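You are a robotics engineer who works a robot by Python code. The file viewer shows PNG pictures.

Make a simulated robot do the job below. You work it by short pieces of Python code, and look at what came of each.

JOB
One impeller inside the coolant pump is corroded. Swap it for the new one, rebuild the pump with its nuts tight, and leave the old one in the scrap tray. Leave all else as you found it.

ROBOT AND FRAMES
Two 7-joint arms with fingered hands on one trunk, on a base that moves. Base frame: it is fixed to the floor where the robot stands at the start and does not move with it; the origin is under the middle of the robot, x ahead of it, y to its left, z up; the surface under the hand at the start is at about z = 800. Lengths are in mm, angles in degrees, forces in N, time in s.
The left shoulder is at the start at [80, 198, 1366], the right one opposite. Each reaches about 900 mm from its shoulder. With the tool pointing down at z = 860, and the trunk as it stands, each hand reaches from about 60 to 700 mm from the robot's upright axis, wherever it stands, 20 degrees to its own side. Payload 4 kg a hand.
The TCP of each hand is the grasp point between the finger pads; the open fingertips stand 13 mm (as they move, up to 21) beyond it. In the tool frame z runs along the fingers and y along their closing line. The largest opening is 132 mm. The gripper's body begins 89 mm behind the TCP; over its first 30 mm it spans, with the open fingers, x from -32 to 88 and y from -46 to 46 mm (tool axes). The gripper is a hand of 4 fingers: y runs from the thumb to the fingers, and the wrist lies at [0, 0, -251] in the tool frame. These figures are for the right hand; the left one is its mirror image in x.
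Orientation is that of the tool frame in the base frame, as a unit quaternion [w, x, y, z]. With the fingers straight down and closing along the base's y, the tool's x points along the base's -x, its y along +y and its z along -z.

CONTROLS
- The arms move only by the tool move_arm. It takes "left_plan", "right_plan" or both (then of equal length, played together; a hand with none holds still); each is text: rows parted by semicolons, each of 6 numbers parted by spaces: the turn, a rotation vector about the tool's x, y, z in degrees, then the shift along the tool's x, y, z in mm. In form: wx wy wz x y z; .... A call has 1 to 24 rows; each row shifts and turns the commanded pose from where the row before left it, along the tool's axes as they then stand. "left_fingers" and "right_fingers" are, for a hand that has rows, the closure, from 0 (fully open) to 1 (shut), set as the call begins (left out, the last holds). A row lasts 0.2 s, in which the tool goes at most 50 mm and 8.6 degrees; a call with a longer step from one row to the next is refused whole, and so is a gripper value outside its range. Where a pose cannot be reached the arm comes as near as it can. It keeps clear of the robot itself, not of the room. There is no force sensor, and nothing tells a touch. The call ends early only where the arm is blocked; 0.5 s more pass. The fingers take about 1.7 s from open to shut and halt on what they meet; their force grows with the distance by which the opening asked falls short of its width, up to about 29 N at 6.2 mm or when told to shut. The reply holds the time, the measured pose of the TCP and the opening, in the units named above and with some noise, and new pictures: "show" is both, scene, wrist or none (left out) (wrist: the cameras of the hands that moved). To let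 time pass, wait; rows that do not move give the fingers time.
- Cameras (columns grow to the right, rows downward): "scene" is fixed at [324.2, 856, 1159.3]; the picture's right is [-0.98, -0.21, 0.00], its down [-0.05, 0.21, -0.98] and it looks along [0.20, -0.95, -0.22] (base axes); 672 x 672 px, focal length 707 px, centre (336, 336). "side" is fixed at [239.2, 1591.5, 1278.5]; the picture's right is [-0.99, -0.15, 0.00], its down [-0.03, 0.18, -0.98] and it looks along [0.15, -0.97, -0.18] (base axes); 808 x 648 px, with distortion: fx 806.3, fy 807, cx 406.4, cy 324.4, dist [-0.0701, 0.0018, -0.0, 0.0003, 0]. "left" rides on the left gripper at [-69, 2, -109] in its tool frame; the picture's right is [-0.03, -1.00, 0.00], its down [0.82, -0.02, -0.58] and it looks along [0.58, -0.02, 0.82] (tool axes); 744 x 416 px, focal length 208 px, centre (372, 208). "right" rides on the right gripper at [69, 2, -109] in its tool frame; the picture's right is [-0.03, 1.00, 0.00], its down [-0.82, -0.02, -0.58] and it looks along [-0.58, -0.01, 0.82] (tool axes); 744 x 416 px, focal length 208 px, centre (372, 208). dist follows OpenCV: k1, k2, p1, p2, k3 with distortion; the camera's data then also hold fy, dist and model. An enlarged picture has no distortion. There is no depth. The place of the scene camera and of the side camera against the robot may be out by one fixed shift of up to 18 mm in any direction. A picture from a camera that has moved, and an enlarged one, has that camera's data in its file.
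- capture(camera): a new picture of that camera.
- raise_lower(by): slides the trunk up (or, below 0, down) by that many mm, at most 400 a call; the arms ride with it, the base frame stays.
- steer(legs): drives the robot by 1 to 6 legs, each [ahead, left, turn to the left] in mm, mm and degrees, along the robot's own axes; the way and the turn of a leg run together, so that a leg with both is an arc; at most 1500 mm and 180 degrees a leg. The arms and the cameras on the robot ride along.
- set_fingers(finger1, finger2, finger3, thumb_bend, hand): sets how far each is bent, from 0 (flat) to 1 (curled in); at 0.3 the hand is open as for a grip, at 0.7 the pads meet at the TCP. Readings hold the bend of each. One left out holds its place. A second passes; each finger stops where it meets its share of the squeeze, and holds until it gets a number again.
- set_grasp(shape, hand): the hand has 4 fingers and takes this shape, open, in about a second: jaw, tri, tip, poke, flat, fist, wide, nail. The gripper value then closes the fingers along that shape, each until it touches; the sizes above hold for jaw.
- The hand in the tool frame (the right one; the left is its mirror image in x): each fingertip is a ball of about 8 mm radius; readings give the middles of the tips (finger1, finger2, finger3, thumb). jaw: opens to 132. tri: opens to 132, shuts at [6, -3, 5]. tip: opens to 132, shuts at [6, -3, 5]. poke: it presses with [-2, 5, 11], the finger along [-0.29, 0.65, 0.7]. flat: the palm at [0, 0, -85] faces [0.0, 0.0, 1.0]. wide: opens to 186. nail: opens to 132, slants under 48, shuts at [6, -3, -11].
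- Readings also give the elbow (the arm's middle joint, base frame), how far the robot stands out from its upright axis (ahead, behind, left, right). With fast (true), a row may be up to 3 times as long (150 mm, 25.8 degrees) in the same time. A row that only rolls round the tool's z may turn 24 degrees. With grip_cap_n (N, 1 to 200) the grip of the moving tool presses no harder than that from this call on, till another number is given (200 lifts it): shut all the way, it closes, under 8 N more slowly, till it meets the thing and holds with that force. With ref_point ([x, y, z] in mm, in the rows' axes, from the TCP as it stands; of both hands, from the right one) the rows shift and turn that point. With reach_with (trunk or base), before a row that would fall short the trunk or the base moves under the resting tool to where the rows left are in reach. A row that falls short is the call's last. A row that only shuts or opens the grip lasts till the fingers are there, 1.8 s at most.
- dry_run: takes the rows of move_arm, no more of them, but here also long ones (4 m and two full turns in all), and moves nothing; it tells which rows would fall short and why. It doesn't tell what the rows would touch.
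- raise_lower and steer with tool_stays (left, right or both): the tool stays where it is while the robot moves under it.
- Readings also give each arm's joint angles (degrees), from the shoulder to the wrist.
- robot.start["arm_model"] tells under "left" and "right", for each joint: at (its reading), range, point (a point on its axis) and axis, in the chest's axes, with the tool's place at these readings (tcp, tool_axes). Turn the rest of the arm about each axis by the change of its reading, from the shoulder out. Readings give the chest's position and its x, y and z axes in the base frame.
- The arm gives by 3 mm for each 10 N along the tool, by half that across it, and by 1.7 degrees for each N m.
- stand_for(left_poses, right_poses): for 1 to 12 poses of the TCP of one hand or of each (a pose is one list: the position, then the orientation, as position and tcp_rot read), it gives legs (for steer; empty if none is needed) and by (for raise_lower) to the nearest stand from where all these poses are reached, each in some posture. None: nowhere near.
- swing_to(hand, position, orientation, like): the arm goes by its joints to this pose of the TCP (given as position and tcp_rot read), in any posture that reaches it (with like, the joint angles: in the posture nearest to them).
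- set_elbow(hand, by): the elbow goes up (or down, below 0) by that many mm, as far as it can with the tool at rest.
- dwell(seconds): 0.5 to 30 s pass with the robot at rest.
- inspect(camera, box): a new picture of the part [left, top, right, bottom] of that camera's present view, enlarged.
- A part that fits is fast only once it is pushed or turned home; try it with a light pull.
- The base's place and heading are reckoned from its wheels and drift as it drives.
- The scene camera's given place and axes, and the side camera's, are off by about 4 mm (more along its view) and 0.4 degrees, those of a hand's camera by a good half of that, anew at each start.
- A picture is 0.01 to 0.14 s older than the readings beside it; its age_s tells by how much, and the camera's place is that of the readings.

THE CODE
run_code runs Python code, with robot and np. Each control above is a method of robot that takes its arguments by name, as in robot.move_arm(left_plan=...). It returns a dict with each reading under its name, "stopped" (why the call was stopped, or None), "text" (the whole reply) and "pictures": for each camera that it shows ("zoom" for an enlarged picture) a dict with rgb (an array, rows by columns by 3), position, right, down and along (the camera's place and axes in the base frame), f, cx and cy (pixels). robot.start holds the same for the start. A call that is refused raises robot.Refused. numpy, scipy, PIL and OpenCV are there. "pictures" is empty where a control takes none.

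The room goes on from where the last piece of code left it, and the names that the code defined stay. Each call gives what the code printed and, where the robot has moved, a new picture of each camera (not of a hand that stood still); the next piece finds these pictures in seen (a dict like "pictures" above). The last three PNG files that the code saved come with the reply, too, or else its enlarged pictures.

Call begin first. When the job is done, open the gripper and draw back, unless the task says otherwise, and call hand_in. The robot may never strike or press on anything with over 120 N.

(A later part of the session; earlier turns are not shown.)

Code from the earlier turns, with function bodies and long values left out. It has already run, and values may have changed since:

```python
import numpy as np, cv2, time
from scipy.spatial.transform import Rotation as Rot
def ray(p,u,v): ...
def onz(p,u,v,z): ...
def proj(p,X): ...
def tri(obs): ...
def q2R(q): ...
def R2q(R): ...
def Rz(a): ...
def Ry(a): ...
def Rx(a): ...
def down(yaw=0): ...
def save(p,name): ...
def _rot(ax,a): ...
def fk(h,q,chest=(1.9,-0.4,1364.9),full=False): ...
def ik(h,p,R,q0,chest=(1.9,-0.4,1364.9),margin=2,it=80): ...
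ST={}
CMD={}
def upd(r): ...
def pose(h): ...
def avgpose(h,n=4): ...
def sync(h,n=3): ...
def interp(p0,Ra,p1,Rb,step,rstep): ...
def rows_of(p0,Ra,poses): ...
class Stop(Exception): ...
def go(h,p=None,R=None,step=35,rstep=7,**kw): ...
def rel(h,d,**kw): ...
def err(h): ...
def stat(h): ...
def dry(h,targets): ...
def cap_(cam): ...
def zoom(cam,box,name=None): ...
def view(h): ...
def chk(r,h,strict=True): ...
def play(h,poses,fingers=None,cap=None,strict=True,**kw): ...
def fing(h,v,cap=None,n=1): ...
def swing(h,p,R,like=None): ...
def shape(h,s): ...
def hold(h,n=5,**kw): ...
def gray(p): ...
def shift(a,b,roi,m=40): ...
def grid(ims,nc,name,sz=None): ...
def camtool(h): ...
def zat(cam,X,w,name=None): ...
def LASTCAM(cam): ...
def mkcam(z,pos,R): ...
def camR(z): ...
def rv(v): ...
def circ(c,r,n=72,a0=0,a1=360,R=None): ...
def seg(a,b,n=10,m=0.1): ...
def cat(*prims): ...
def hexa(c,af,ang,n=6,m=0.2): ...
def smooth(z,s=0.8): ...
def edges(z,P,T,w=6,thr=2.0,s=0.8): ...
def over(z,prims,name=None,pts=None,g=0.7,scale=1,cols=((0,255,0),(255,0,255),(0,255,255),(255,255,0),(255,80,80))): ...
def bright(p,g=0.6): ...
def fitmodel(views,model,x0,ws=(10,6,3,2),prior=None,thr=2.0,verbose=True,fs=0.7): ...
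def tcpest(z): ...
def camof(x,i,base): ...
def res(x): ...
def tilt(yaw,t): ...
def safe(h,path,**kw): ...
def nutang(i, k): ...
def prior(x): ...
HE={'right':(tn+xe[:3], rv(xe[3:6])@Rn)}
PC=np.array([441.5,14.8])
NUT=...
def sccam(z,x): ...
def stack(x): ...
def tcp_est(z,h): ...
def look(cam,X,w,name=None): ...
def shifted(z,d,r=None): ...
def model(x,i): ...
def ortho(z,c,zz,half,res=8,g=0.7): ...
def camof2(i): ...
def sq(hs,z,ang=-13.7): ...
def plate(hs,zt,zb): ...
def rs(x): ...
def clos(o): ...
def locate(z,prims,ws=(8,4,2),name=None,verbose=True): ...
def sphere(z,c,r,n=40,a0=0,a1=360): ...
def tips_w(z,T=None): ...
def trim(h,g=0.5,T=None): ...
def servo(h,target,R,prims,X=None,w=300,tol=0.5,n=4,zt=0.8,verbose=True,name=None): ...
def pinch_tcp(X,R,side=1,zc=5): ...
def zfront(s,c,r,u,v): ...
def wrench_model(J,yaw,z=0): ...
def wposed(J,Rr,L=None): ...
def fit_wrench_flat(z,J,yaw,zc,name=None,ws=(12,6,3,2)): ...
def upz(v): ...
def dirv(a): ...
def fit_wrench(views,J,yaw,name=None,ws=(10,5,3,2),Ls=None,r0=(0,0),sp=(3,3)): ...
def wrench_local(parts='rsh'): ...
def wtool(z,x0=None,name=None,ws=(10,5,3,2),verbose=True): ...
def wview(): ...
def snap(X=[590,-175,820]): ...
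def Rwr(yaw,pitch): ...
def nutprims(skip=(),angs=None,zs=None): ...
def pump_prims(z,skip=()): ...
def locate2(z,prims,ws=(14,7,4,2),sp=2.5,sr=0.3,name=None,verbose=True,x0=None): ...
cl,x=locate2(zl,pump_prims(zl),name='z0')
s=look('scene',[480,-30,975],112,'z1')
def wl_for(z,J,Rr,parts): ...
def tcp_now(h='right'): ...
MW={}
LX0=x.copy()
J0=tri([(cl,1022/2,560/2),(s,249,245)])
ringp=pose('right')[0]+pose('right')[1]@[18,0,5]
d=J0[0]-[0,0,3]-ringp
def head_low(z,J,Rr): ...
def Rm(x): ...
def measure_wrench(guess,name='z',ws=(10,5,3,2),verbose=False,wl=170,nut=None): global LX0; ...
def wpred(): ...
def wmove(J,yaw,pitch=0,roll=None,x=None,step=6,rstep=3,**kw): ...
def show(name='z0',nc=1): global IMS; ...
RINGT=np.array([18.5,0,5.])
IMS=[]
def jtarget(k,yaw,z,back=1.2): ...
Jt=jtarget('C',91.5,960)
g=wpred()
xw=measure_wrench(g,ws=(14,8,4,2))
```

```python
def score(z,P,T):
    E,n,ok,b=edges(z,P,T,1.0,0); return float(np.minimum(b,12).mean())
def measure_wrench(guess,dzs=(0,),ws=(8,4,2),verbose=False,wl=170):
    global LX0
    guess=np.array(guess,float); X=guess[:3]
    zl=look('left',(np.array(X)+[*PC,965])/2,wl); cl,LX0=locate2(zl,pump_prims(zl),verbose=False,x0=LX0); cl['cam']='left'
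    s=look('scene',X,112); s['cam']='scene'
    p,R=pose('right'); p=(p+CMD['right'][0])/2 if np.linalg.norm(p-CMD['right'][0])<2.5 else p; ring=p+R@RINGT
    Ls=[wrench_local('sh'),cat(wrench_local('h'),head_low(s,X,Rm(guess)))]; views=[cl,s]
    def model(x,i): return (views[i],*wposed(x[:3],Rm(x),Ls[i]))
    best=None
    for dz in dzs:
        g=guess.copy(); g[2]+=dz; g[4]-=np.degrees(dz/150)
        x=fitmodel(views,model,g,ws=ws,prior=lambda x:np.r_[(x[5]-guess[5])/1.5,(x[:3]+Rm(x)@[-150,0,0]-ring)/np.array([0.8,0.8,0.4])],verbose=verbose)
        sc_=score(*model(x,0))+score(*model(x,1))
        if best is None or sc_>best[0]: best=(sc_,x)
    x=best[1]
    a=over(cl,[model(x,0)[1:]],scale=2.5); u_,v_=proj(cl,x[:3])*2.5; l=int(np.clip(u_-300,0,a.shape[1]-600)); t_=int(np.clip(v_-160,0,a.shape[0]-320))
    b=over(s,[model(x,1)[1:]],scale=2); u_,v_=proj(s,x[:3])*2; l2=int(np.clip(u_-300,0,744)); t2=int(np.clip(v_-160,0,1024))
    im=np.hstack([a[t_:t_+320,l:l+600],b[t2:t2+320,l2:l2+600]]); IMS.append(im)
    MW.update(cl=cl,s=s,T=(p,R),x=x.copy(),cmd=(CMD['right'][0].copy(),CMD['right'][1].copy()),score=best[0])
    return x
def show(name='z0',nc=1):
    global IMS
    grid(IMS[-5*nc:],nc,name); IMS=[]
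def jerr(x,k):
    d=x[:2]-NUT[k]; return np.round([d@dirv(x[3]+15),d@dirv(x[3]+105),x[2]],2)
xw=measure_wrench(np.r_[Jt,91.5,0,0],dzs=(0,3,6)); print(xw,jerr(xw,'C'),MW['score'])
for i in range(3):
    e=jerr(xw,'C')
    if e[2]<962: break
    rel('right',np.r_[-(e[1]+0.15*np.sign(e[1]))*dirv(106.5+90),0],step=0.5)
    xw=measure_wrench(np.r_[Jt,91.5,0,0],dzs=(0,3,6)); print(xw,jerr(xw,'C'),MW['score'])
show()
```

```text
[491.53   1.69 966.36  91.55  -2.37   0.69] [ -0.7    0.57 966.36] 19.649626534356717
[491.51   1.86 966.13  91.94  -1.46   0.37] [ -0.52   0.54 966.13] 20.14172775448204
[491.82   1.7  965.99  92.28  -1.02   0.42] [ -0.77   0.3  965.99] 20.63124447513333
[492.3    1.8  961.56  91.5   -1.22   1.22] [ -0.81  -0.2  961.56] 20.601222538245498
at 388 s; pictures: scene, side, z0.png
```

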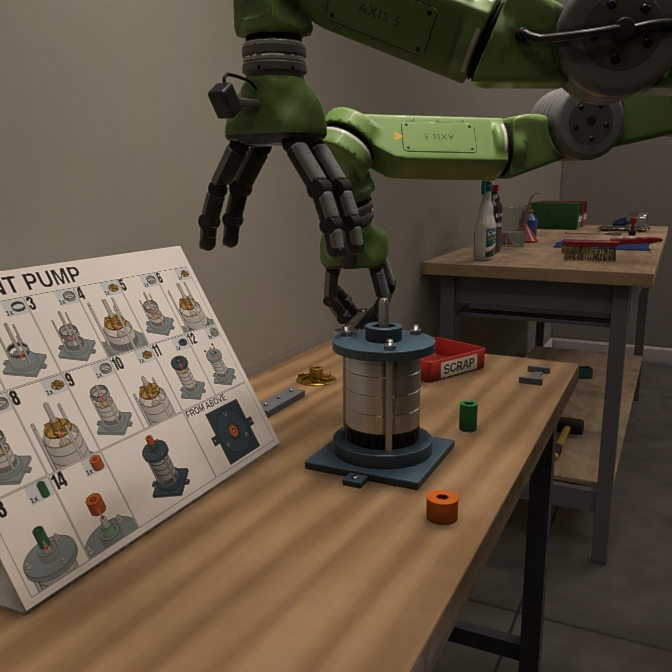

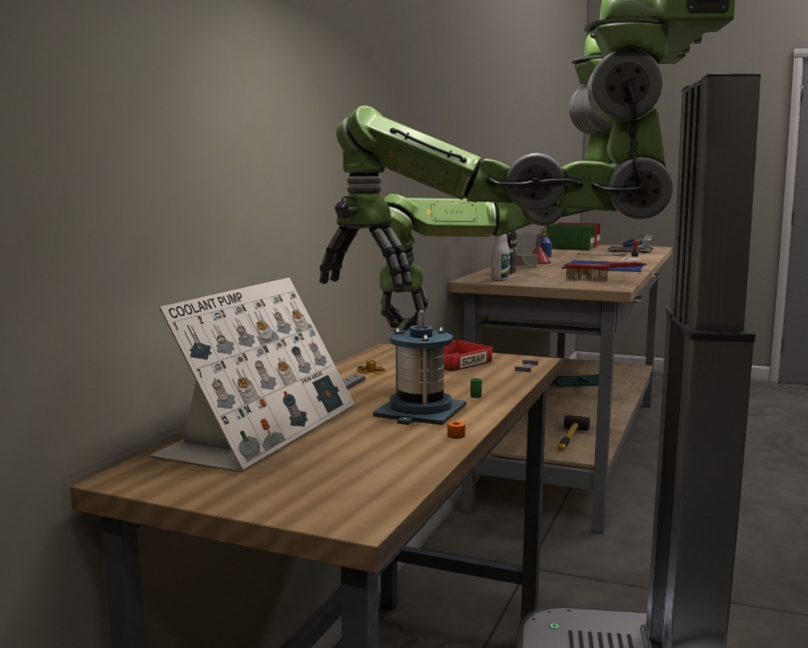

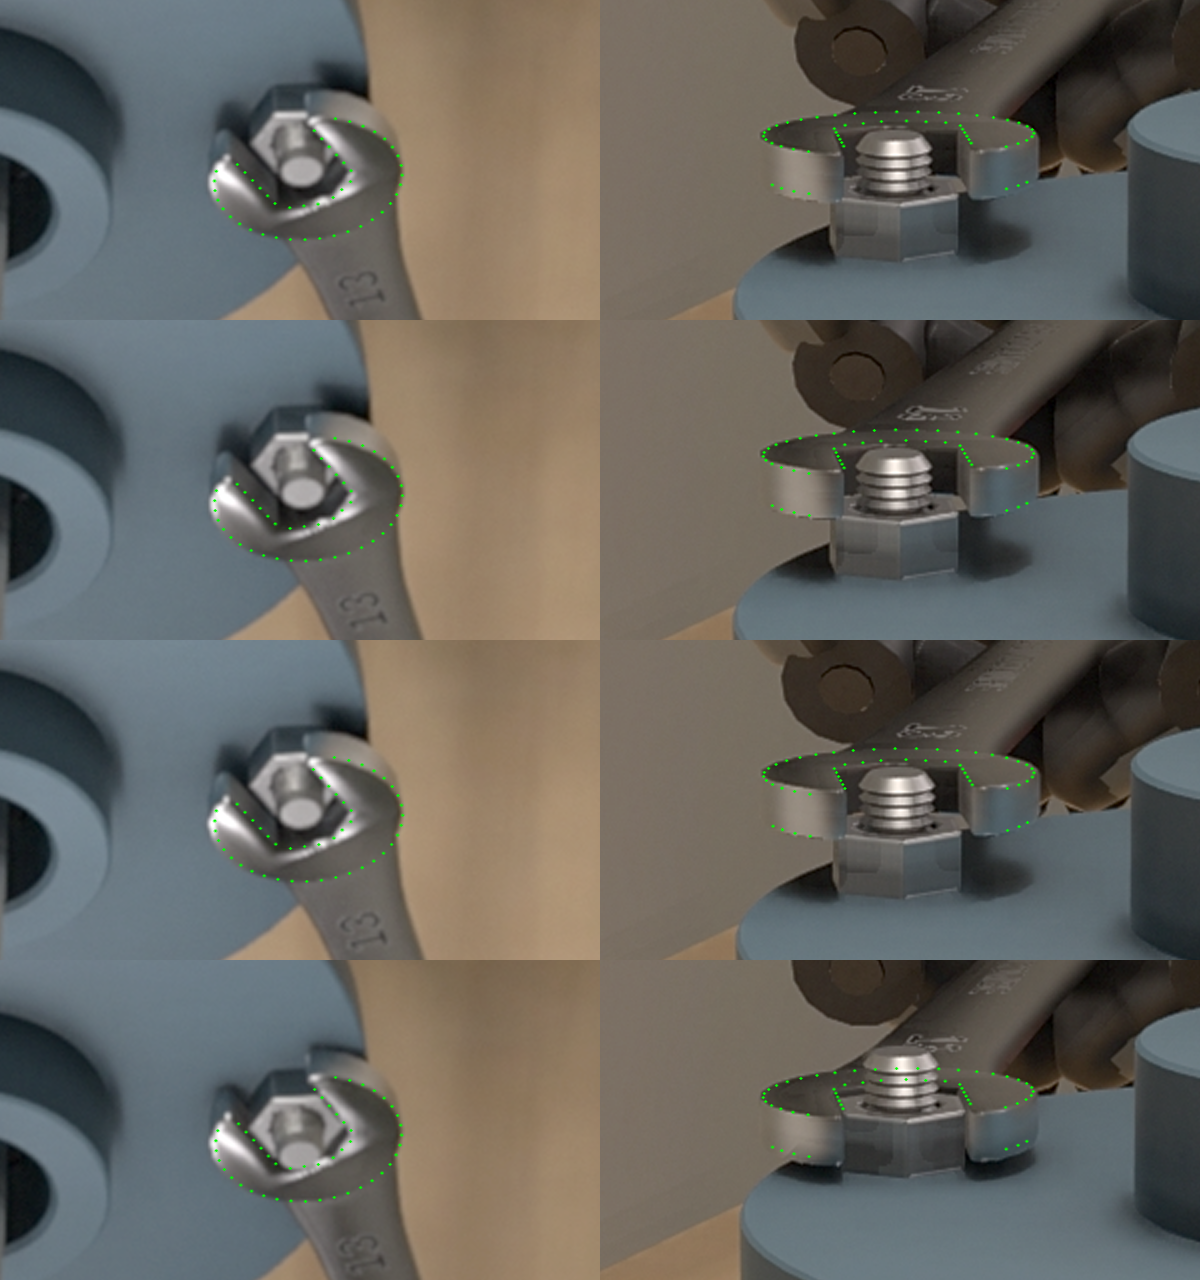

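```python
def turn(k,deg,rstep=1.5,dz=0):
    p,R=CMD['right']; c=np.r_[NUT[k],p[2]]; n=max(1,int(np.ceil(abs(deg)/rstep)))
    return play('right',[(c+Rz(deg*i/n)@(p-c)+[0,0,dz*i/n],Rz(deg*i/n)@R) for i in range(1,n+1)])
rel('right',[0,0,-0.6],step=1)
y0=xw[3]; tot=0
for d in (4,4,4,4,4):
    turn('C',d); tot+=d
    g=wpred(); g[:2]=xw[:2]; g[2]=961; g[3]=(g[3]+xw[3])/2
    xw=measure_wrench(g,ws=(12,6,3,2)); print(tot,round(xw[3]-y0,1),xw,jerr(xw,'C'),err('right'),ST['right_fingertips'])
    if tot-(xw[3]-y0)>11: break
show(); save(wview(),'z1')
```

```text
4 3.9 [492.46   1.44 960.85  95.43  -0.57  -1.45] [ -1.22  -0.18 960.85] (array([-0.77, -0.44,  0.9 ]), array([-0.02, -0.  ,  0.18])) [[18.6, 13.8, 4.4], [-18.7, 4.3, 1.9], [-18.7, -4.5, 1.9], [19.4, -13.6, 4.8]]
8 9.0 [492.21   1.76 960.96 100.5    0.91   0.26] [ -0.83   0.02 960.96] (array([ 1.21, -0.12, -1.5 ]), array([0.14, 0.21, 0.09])) [[18.6, 13.8, 4.4], [-17.8, 4.8, 2.3], [-18.7, -4.5, 1.9], [19.4, -13.6, 4.8]]
12 12.1 [492.31   1.51 961.34 103.56  -0.88   0.27] [ -1.09   0.1  961.34] (array([-0.4 , -0.63,  1.4 ]), array([0.19, 0.21, 0.15])) [[18.6, 13.8, 4.4], [-17.8, 4.8, 2.3], [-18.7, -4.5, 1.9], [19.4, -13.6, 4.8]]
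16 16.3 [492.4    2.03 961.45 107.8   -0.91   0.26] [ -0.69  -0.18 961.45] (array([-1.15, -0.27, -0.5 ]), array([-0.19,  0.19,  0.05])) [[18.6, 13.8, 4.4], [-17.8, 4.8, 2.3], [-18.7, -4.5, 1.9], [19.4, -13.6, 4.8]]
20 20.3 [492.33   2.03 961.45 111.79  -1.36   0.25] [ -0.67  -0.07 961.45] (array([0.3 , 0.38, 1.  ]), array([0.23, 0.31, 0.03])) [[18.6, 13.8, 4.4], [-17.8, 4.8, 2.3], [-18.7, -4.5, 1.9], [19.4, -13.6, 4.8]]
at 394 s; pictures: scene, right, side, z0.png, z1.png
```

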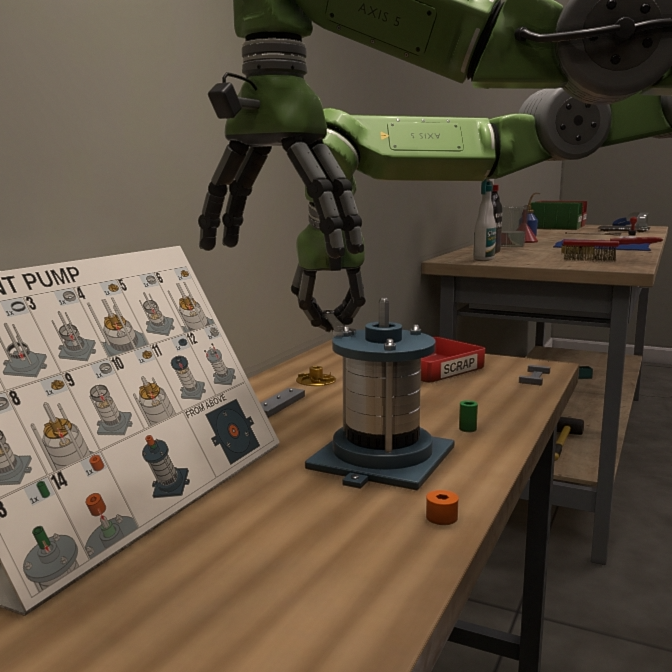

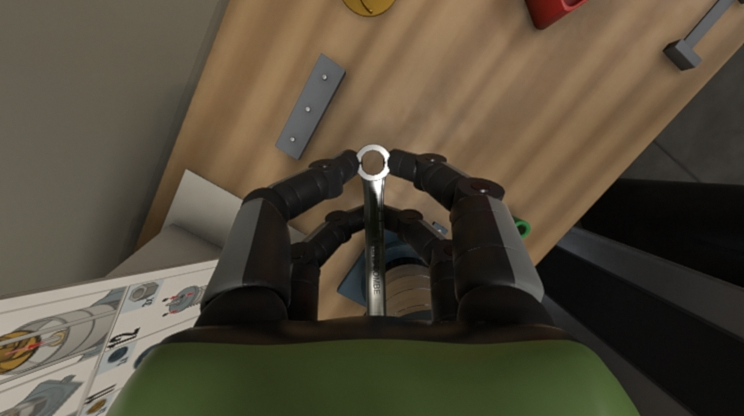

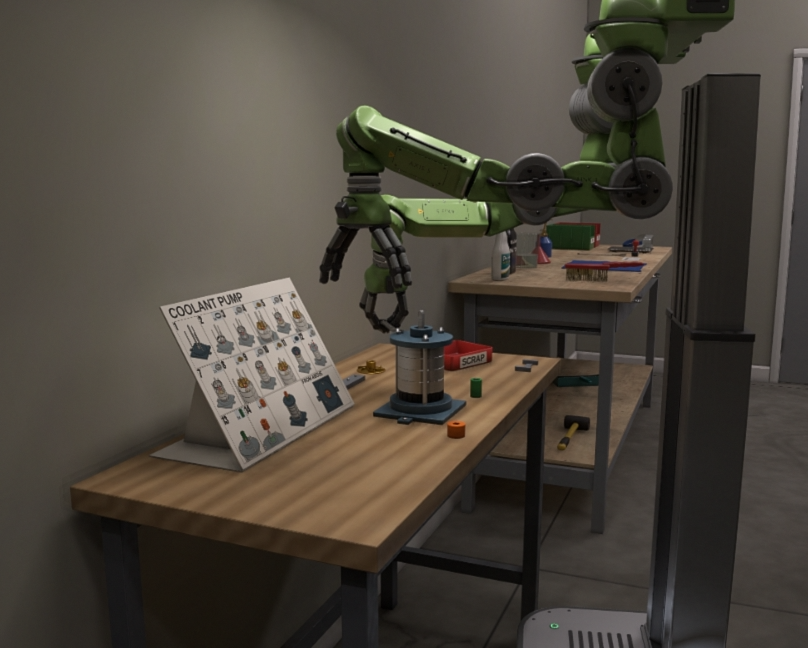

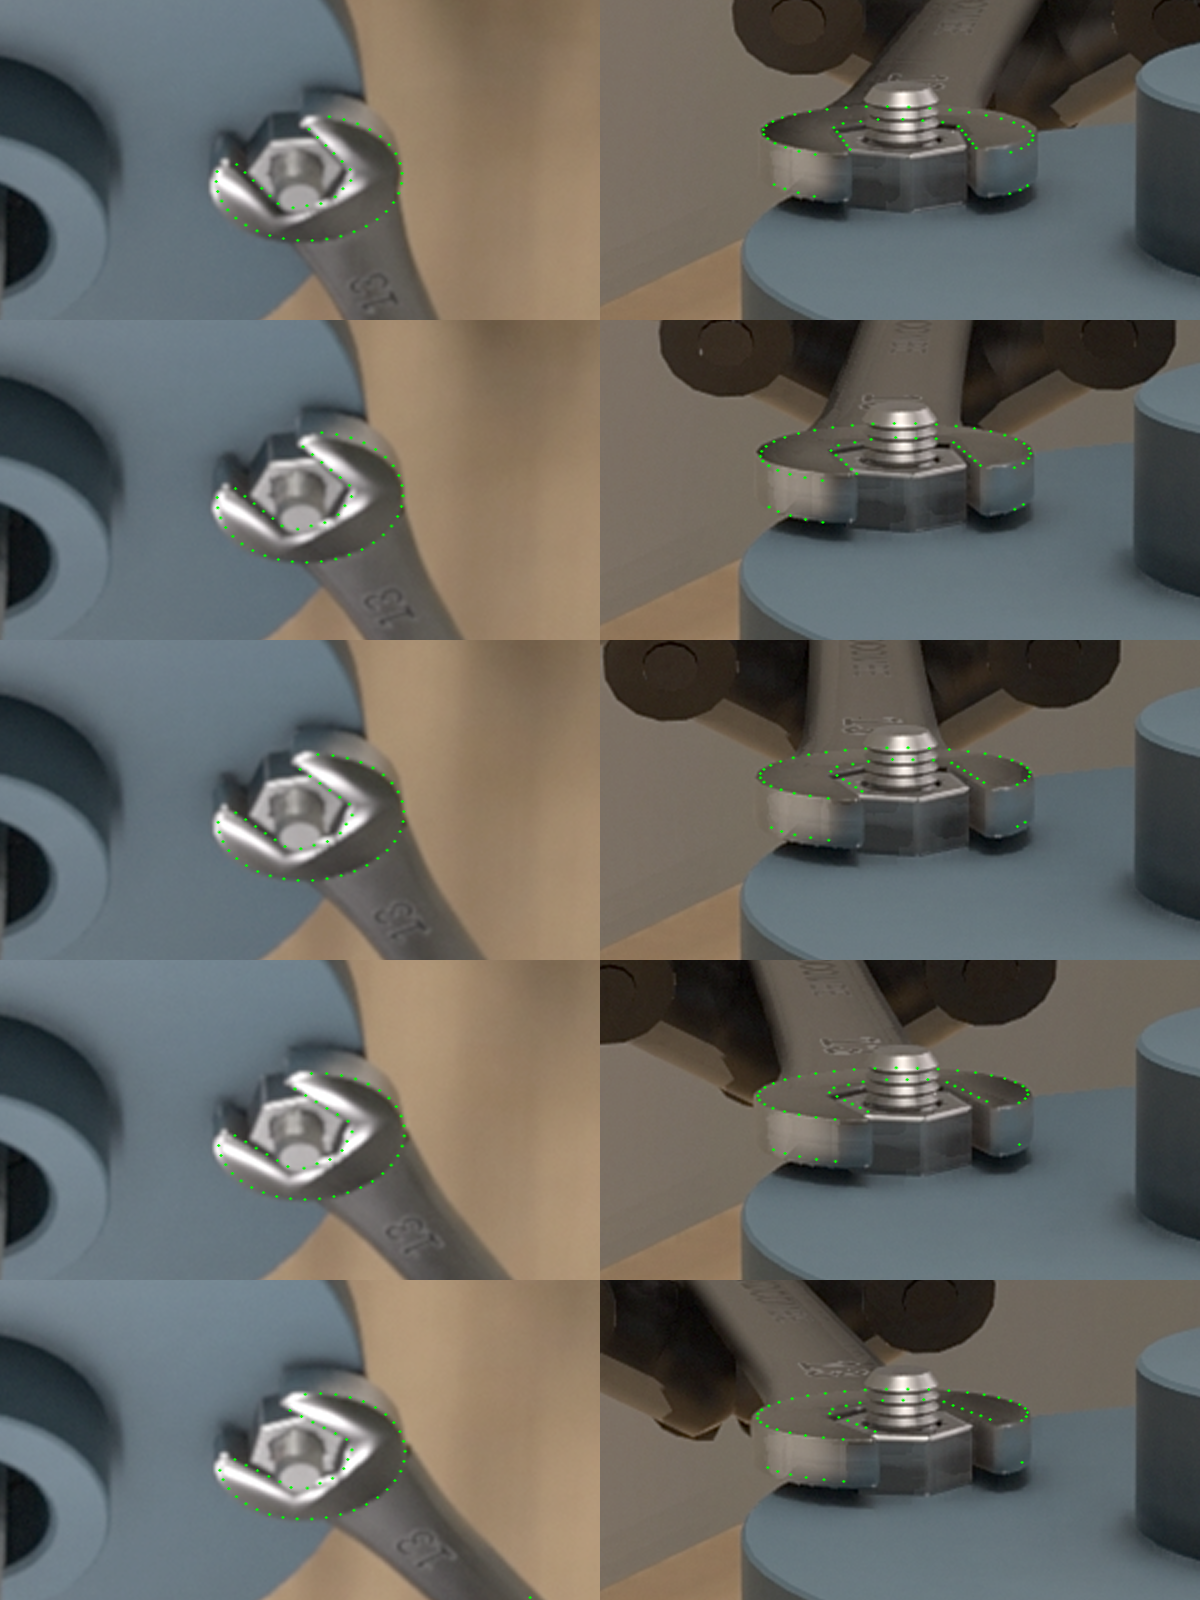

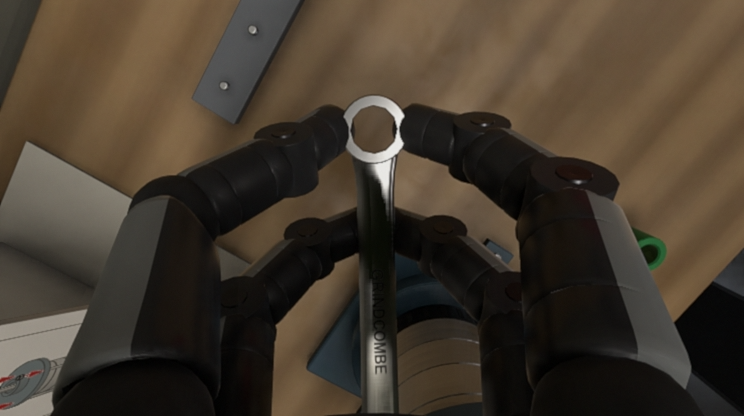

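```python
def ringview():
    z=zoom('right',[372-62,130,372+62,130+69.3]); z['cam']='right'; return z
def ringpos(z=None):
    z=z or ringview(); t,Rc=HE['right']; zc=mkcam(z,t,Rc)   # tool frame
    Rr=Rx(180)@Ry(21)
    def model(x,i): 
        c=np.array([x[0],x[1],x[2]])
        return (zc,*cat(circ(c,7.4,36,R=Ry(-21)),circ(c,10.2,12,-50,50,R=Ry(-21))))
    x=fitmodel([z],model,RP0,ws=(16,8,4,2),prior=lambda x:np.array([(x[2]-RP0[2])*3]),verbose=False)
    MW['ring']=over(zc,[model(x,0)[1:]]); return x
RP0=np.array([20,0,1.5]); rp=ringpos(); print(rp); save(MW['ring'],'z1'); RP0=rp.copy()
LOG=[]
for d in (10,10,-10,-10,-5,-5,-4,-3,-3,-3,-3):
    turn('C',d); tot+=d
    g=wpred(); g[:2]=xw[:2]; g[2]=961.2
    xw=measure_wrench(g,ws=(10,5,2)); rp=ringpos()
    print(tot,round(xw[3]-y0,1),jerr(xw,'C'),'ring',rp,'err',*err('right'),[t[1] for t in ST['right_fingertips']])
    if abs(tot-(xw[3]-y0))>5: break
show()
```

```text
[19.88  0.74  2.78]
30 30.6 [ -0.91   0.38 961.27] ring [19.84  0.74  2.83] err [ 1.32 -0.16  0.9 ] [-0.12  0.1   0.02] [13.8, 4.8, -4.5, -13.6]
40 40.0 [ -0.85   0.15 960.71] ring [19.44  0.64  2.83] err [ 0.26  0.6  -0.8 ] [ 0.01  0.13 -0.03] [13.8, 4.8, -4.5, -12.2]
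30 30.6 [ -0.86   0.37 961.17] ring [19.45  0.58  2.88] err [ 1.02 -0.16  0.5 ] [0.09 0.24 0.01] [13.8, 4.8, -4.5, -12.2]
20 20.7 [ -0.68  -0.2  961.32] ring [19.43  0.57  2.84] err [ 1.8  -1.32  1.  ] [-0.09  0.09  0.08] [13.8, 4.8, -4.5, -12.2]
15 16.2 [ -0.82  -0.04 960.88] ring [19.68  0.79  2.83] err [ 0.15  0.12 -1.4 ] [-0.08  0.12  0.07] [15.0, 4.8, -4.5, -13.1]
10 10.8 [ -0.66  -0.23 961.13] ring [19.87  0.79  2.8 ] err [ 2.09 -0.4  -0.6 ] [-0.04  0.27  0.32] [14.1, 4.8, -4.5, -13.1]
6 6.5 [ -0.77  -0.17 961.29] ring [19.69  0.76  2.79] err [ 1.06  0.1  -1.5 ] [-0.01  0.01  0.07] [14.1, 4.8, -4.5, -13.1]
3 3.1 [ -0.6   -0.28 961.31] ring [19.91  0.77  2.9 ] err [0.82 0.88 0.3 ] [-0.11  0.01 -0.14] [14.1, 4.8, -4.5, -13.1]
0 0.3 [ -0.67  -0.19 961.29] ring [19.9   0.77  2.84] err [ 0.21  1.11 -1.3 ] [-0.05  0.1   0.12] [14.1, 4.8, -4.5, -13.1]
-3 -2.7 [ -0.86   0.15 961.1 ] ring [19.89  0.78  2.91] err [-0.18 -0.13 -1.3 ] [-0.08  0.36 -0.05] [14.1, 4.8, -4.5, -13.1]
-6 -5.9 [ -0.75  -0.35 961.26] ring [19.81  0.77  2.84] err [0.22 0.27 1.  ] [-0.06 -0.08 -0.02] [14.1, 4.8, -4.5, -13.1]
at 408 s; pictures: scene, right, side, z1.png, z0.png
```

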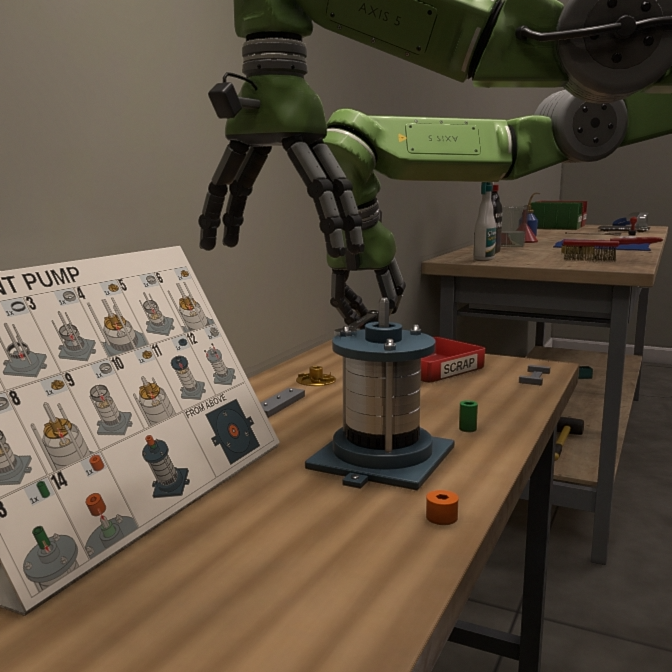

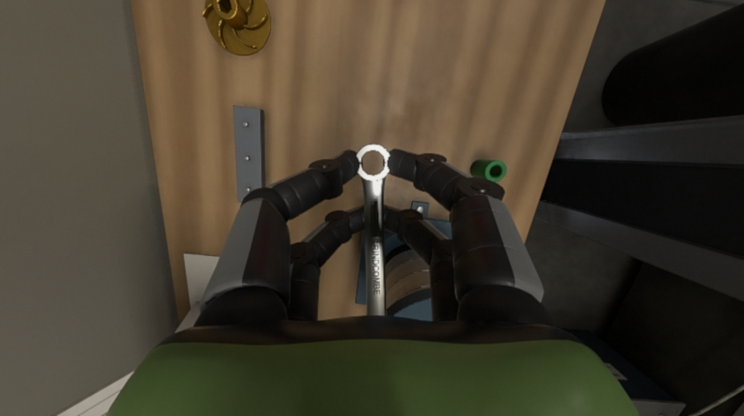

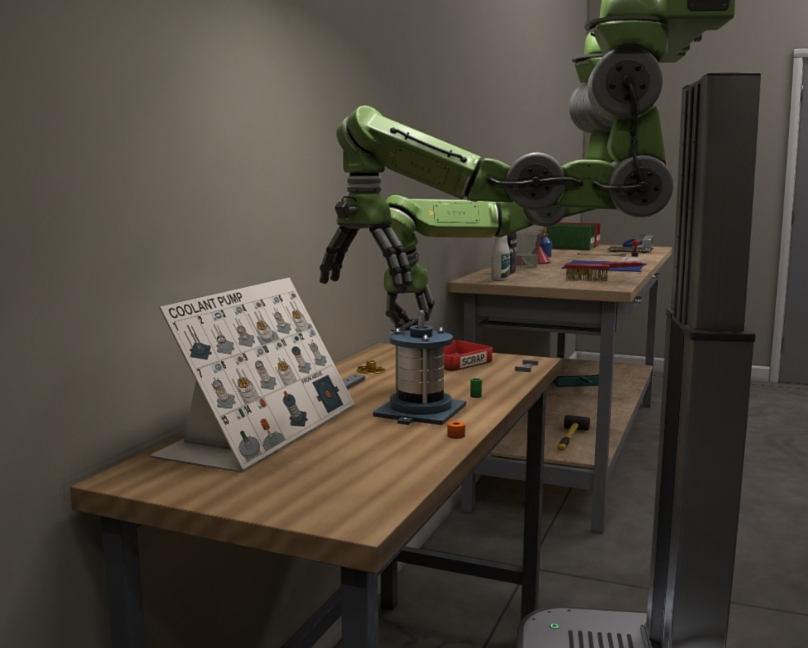

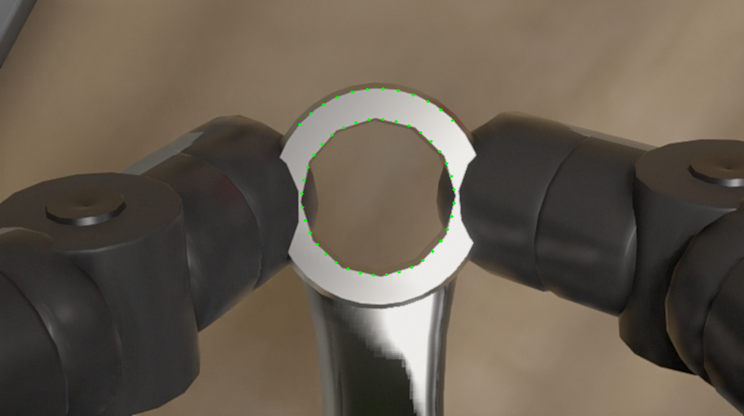

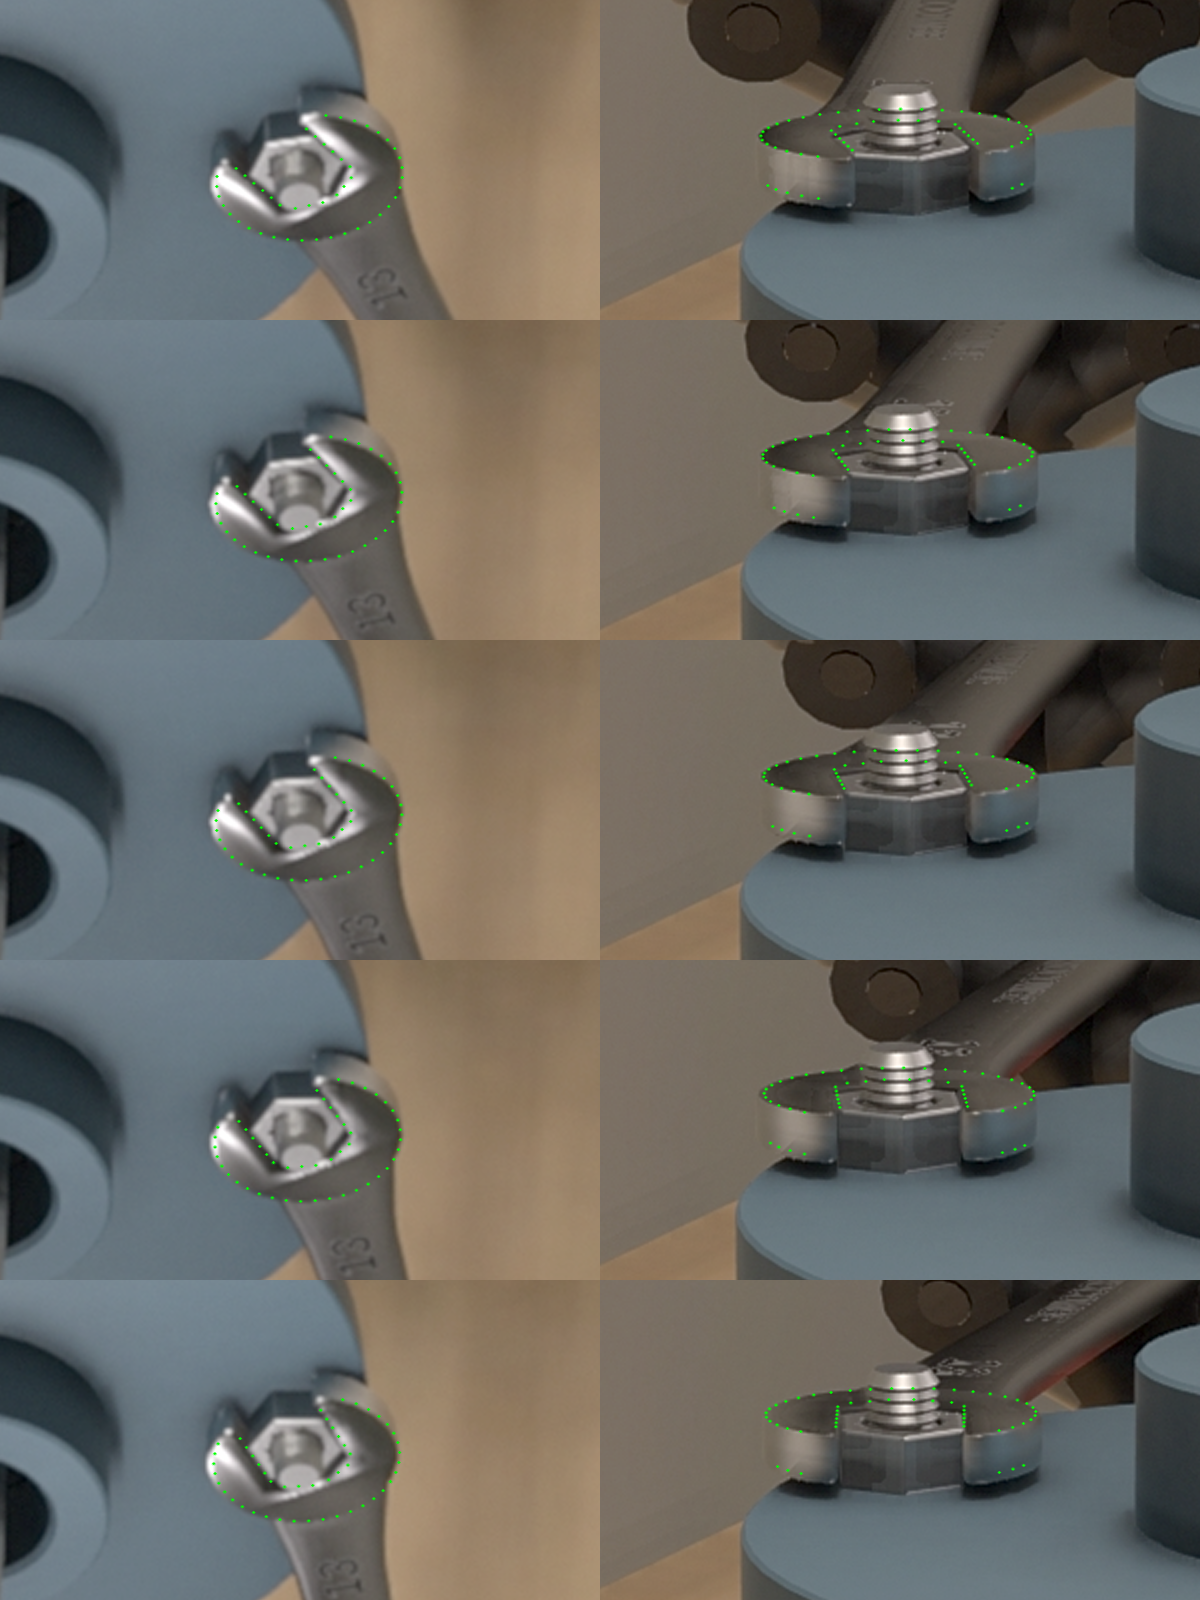

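```python
def nutangle(k,cl=None,z=963.1,a0=None):
    cl=cl or MW['cl']; sc_=[]
    As=np.arange(0,60,1.0)
    for a in As:
        P,T=hexa([*NUT[k],z],12.5,a,5); E,n,ok,b=edges(cl,P,T,1.0,0); sc_.append(np.minimum(b,30).mean())
    return As[int(np.argmax(sc_))]
for d in (-2,)*8:
    turn('C',d,rstep=1); tot+=d
    g=wpred(); g[:2]=xw[:2]; g[2]=961.2
    xw=measure_wrench(g,ws=(10,5,2)); rp=ringpos()
    print(tot,round(xw[3]-y0,1),jerr(xw,'C'),'nut',nutangle('C'),'ring',rp,'err',*err('right'),[t[1] for t in ST['right_fingertips']])
    if abs(tot-(xw[3]-y0))>1.8 or abs(rp[1]-0.77)>0.6: break
show()
```

```text
-8 -8.4 [ -0.74  -0.17 961.28] nut 14.0 ring [19.7   0.78  2.82] err [-1.6   0.27 -0.1 ] [ 0.    0.28 -0.14] [14.1, 3.8, -4.5, -13.1]
-10 -10.1 [ -0.84  -0.03 961.27] nut 12.0 ring [19.77  0.79  2.86] err [-0.13 -0.2  -0.4 ] [-0.12  0.28  0.38] [14.1, 3.8, -4.5, -13.1]
-12 -12.2 [ -0.86  -0.03 961.28] nut 14.0 ring [19.82  0.75  2.92] err [-0.38  0.78 -1.1 ] [-0.05 -0.12  0.13] [14.1, 3.8, -4.5, -13.1]
-14 -14.1 [ -1.69   0.17 960.43] nut 6.0 ring [19.96  0.76  2.79] err [ 0.74  1.41 -0.1 ] [-0.18 -0.03  0.22] [14.1, 3.8, -4.5, -13.1]
-16 -16.1 [ -1.06   0.01 960.93] nut 6.0 ring [19.97  0.78  2.85] err [ 0.13  1.87 -0.8 ] [-0.21  0.27  0.1 ] [14.1, 3.8, -4.5, -13.1]
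-18 -17.8 [ -1.16   0.04 960.88] nut 7.0 ring [19.94  0.77  2.85] err [-0.33 -0.52 -0.1 ] [0.   0.06 0.12] [14.1, 3.8, -4.5, -13.1]
-20 -20.2 [ -1.81  -0.27 960.63] nut 3.0 ring [19.8   0.8   2.87] err [-1.62  0.73 -2.1 ] [-0.19  0.37 -0.09] [14.1, 3.8, -4.5, -13.1]
-22 -22.0 [ -1.37  -0.06 960.75] nut 56.0 ring [19.78  0.77  2.85] err [ 0.13  0.94 -2.  ] [-0.1  -0.07 -0.02] [16.0, 3.8, -4.5, -13.1]
at 414 s; pictures: scene, right, side, z0.png
```

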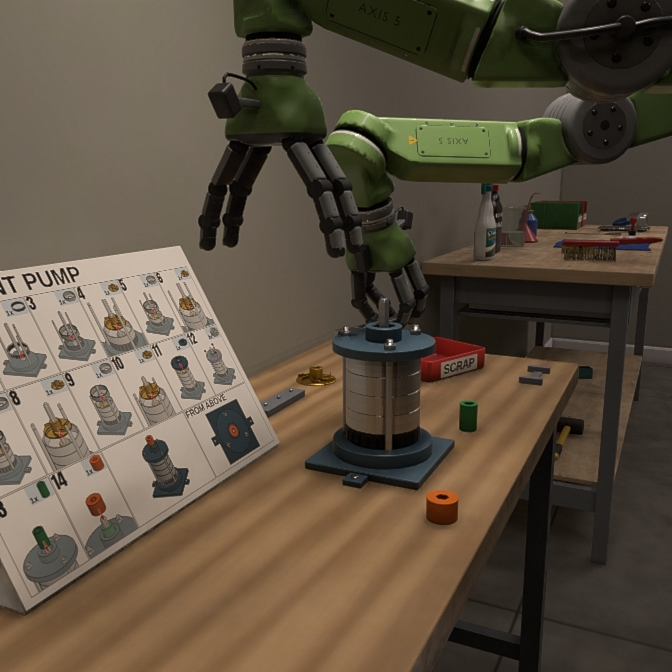

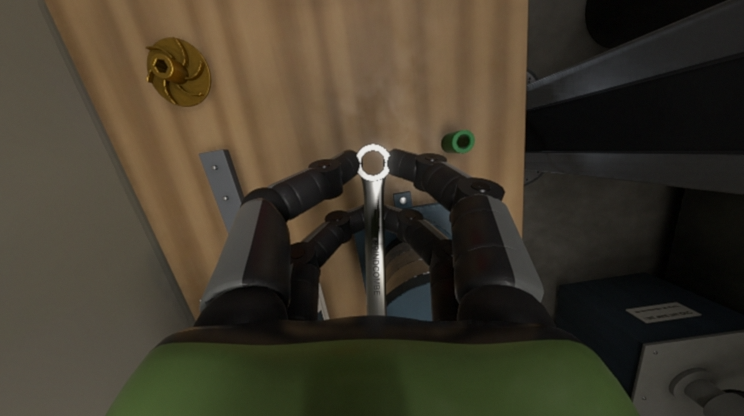

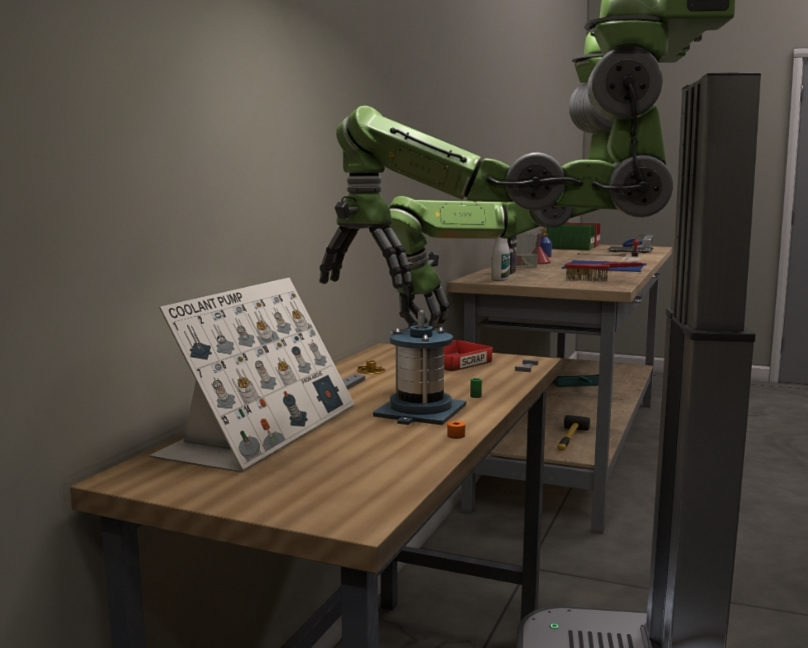

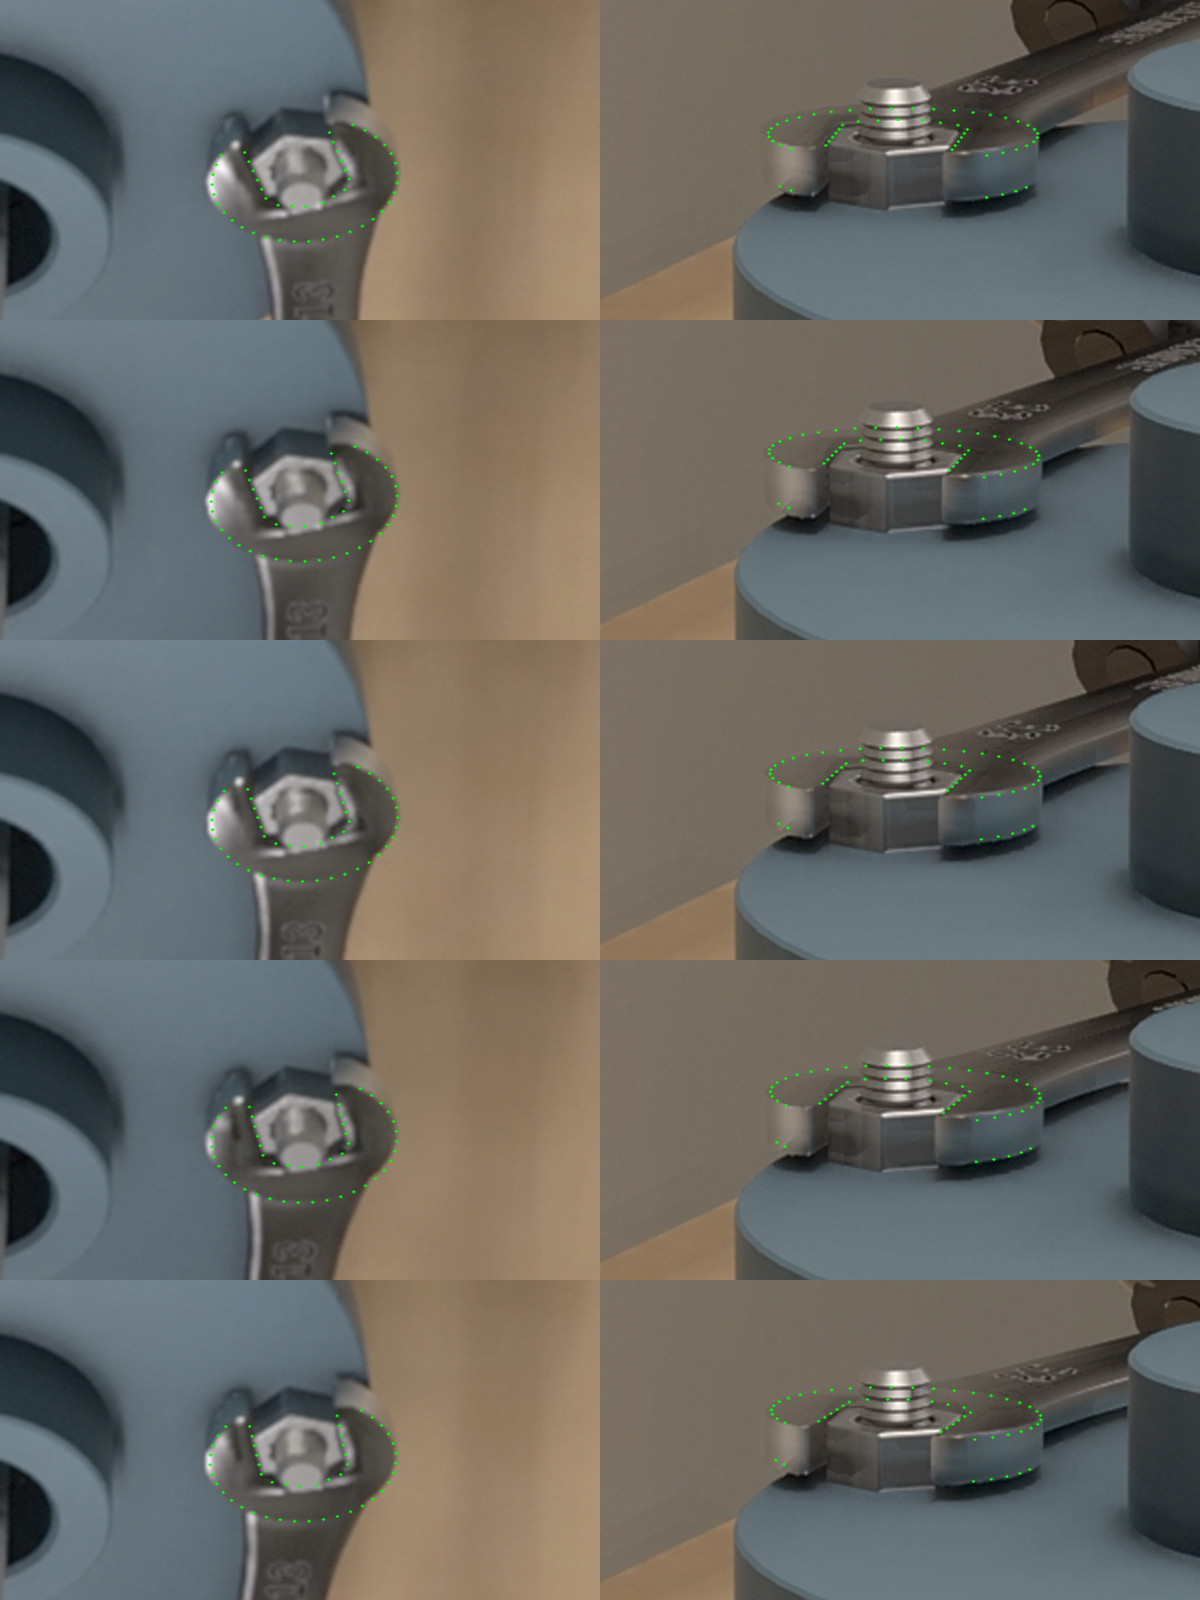

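```python
for d in (-3,)*10:
    turn('C',d,rstep=1); tot+=d
    rp=ringpos()
    g=wpred(); g[:2]=xw[:2]; g[2]=960.8
    xw=measure_wrench(g,ws=(10,5,2))
    print(tot,round(xw[3]-y0,1),jerr(xw,'C'),'nut',nutangle('C'),'ring',rp,'err',*err('right'),[t[1] for t in ST['right_fingertips']])
    if abs(tot-(xw[3]-y0))>1.5 or abs(rp[1]-0.77)>0.4: break
show()
```

```text
-25 -24.9 [ -0.99  -0.18 960.77] nut 57.0 ring [19.44  0.7   2.83] err [ 0.36  0.5  -0.8 ] [-0.1   0.2   0.16] [14.3, 3.8, -4.5, -13.4]
-28 -27.9 [ -0.87   0.01 960.88] nut 56.0 ring [19.41  0.71  2.93] err [-0.36  1.54 -0.8 ] [0.02 0.26 0.26] [14.3, 3.8, -4.5, -13.4]
-31 -30.8 [ -1.1   -0.03 960.79] nut 51.0 ring [19.39  0.68  2.81] err [-0.03 -0.45 -1.8 ] [-0.18 -0.17  0.05] [14.3, 3.8, -4.5, -13.4]
-34 -33.8 [ -2.21  -0.11 960.27] nut 33.0 ring [19.46  0.7   2.8 ] err [ 0.12 -0.65 -1.9 ] [ 0.02  0.07 -0.18] [14.3, 5.7, -4.5, -13.4]
-37 -36.1 [ -2.15  -0.1  960.42] nut 33.0 ring [19.65  0.65  2.77] err [ 1.88  0.04 -1.8 ] [-0.22  0.14  0.24] [14.3, 4.2, -4.5, -13.4]
-40 -39.7 [ -2.45  -0.29 960.29] nut 24.0 ring [20.07  0.74  2.68] err [ 0.13 -0.17 -1.5 ] [-0.25  0.   -0.13] [14.3, 4.2, -4.5, -13.4]
-43 -42.8 [ -2.53  -0.51 960.15] nut 21.0 ring [20.34  0.8   1.82] err [ 0.66  1.34 -0.3 ] [-0.15  0.11  0.14] [14.3, 4.2, -4.5, -13.4]
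-46 -45.4 [ -2.14  -0.46 960.25] nut 23.0 ring [20.19  0.82  1.99] err [ 1.05 -0.63 -0.7 ] [-0.25  0.01  0.25] [14.9, 4.2, -4.5, -13.4]
-49 -48.5 [ -3.15  -0.79 960.12] nut 23.0 ring [20.32  0.84  1.96] err [0.69 0.25 0.6 ] [-0.21  0.11  0.25] [14.0, 4.2, -4.5, -13.4]
-52 -52.0 [ -3.48  -1.49 959.91] nut 22.0 ring [20.33  0.86  1.67] err [ 0.87  0.68 -1.9 ] [-0.36  0.03  0.19] [14.5, 4.2, -4.5, -13.4]
at 425 s; pictures: scene, right, side, z0.png
```

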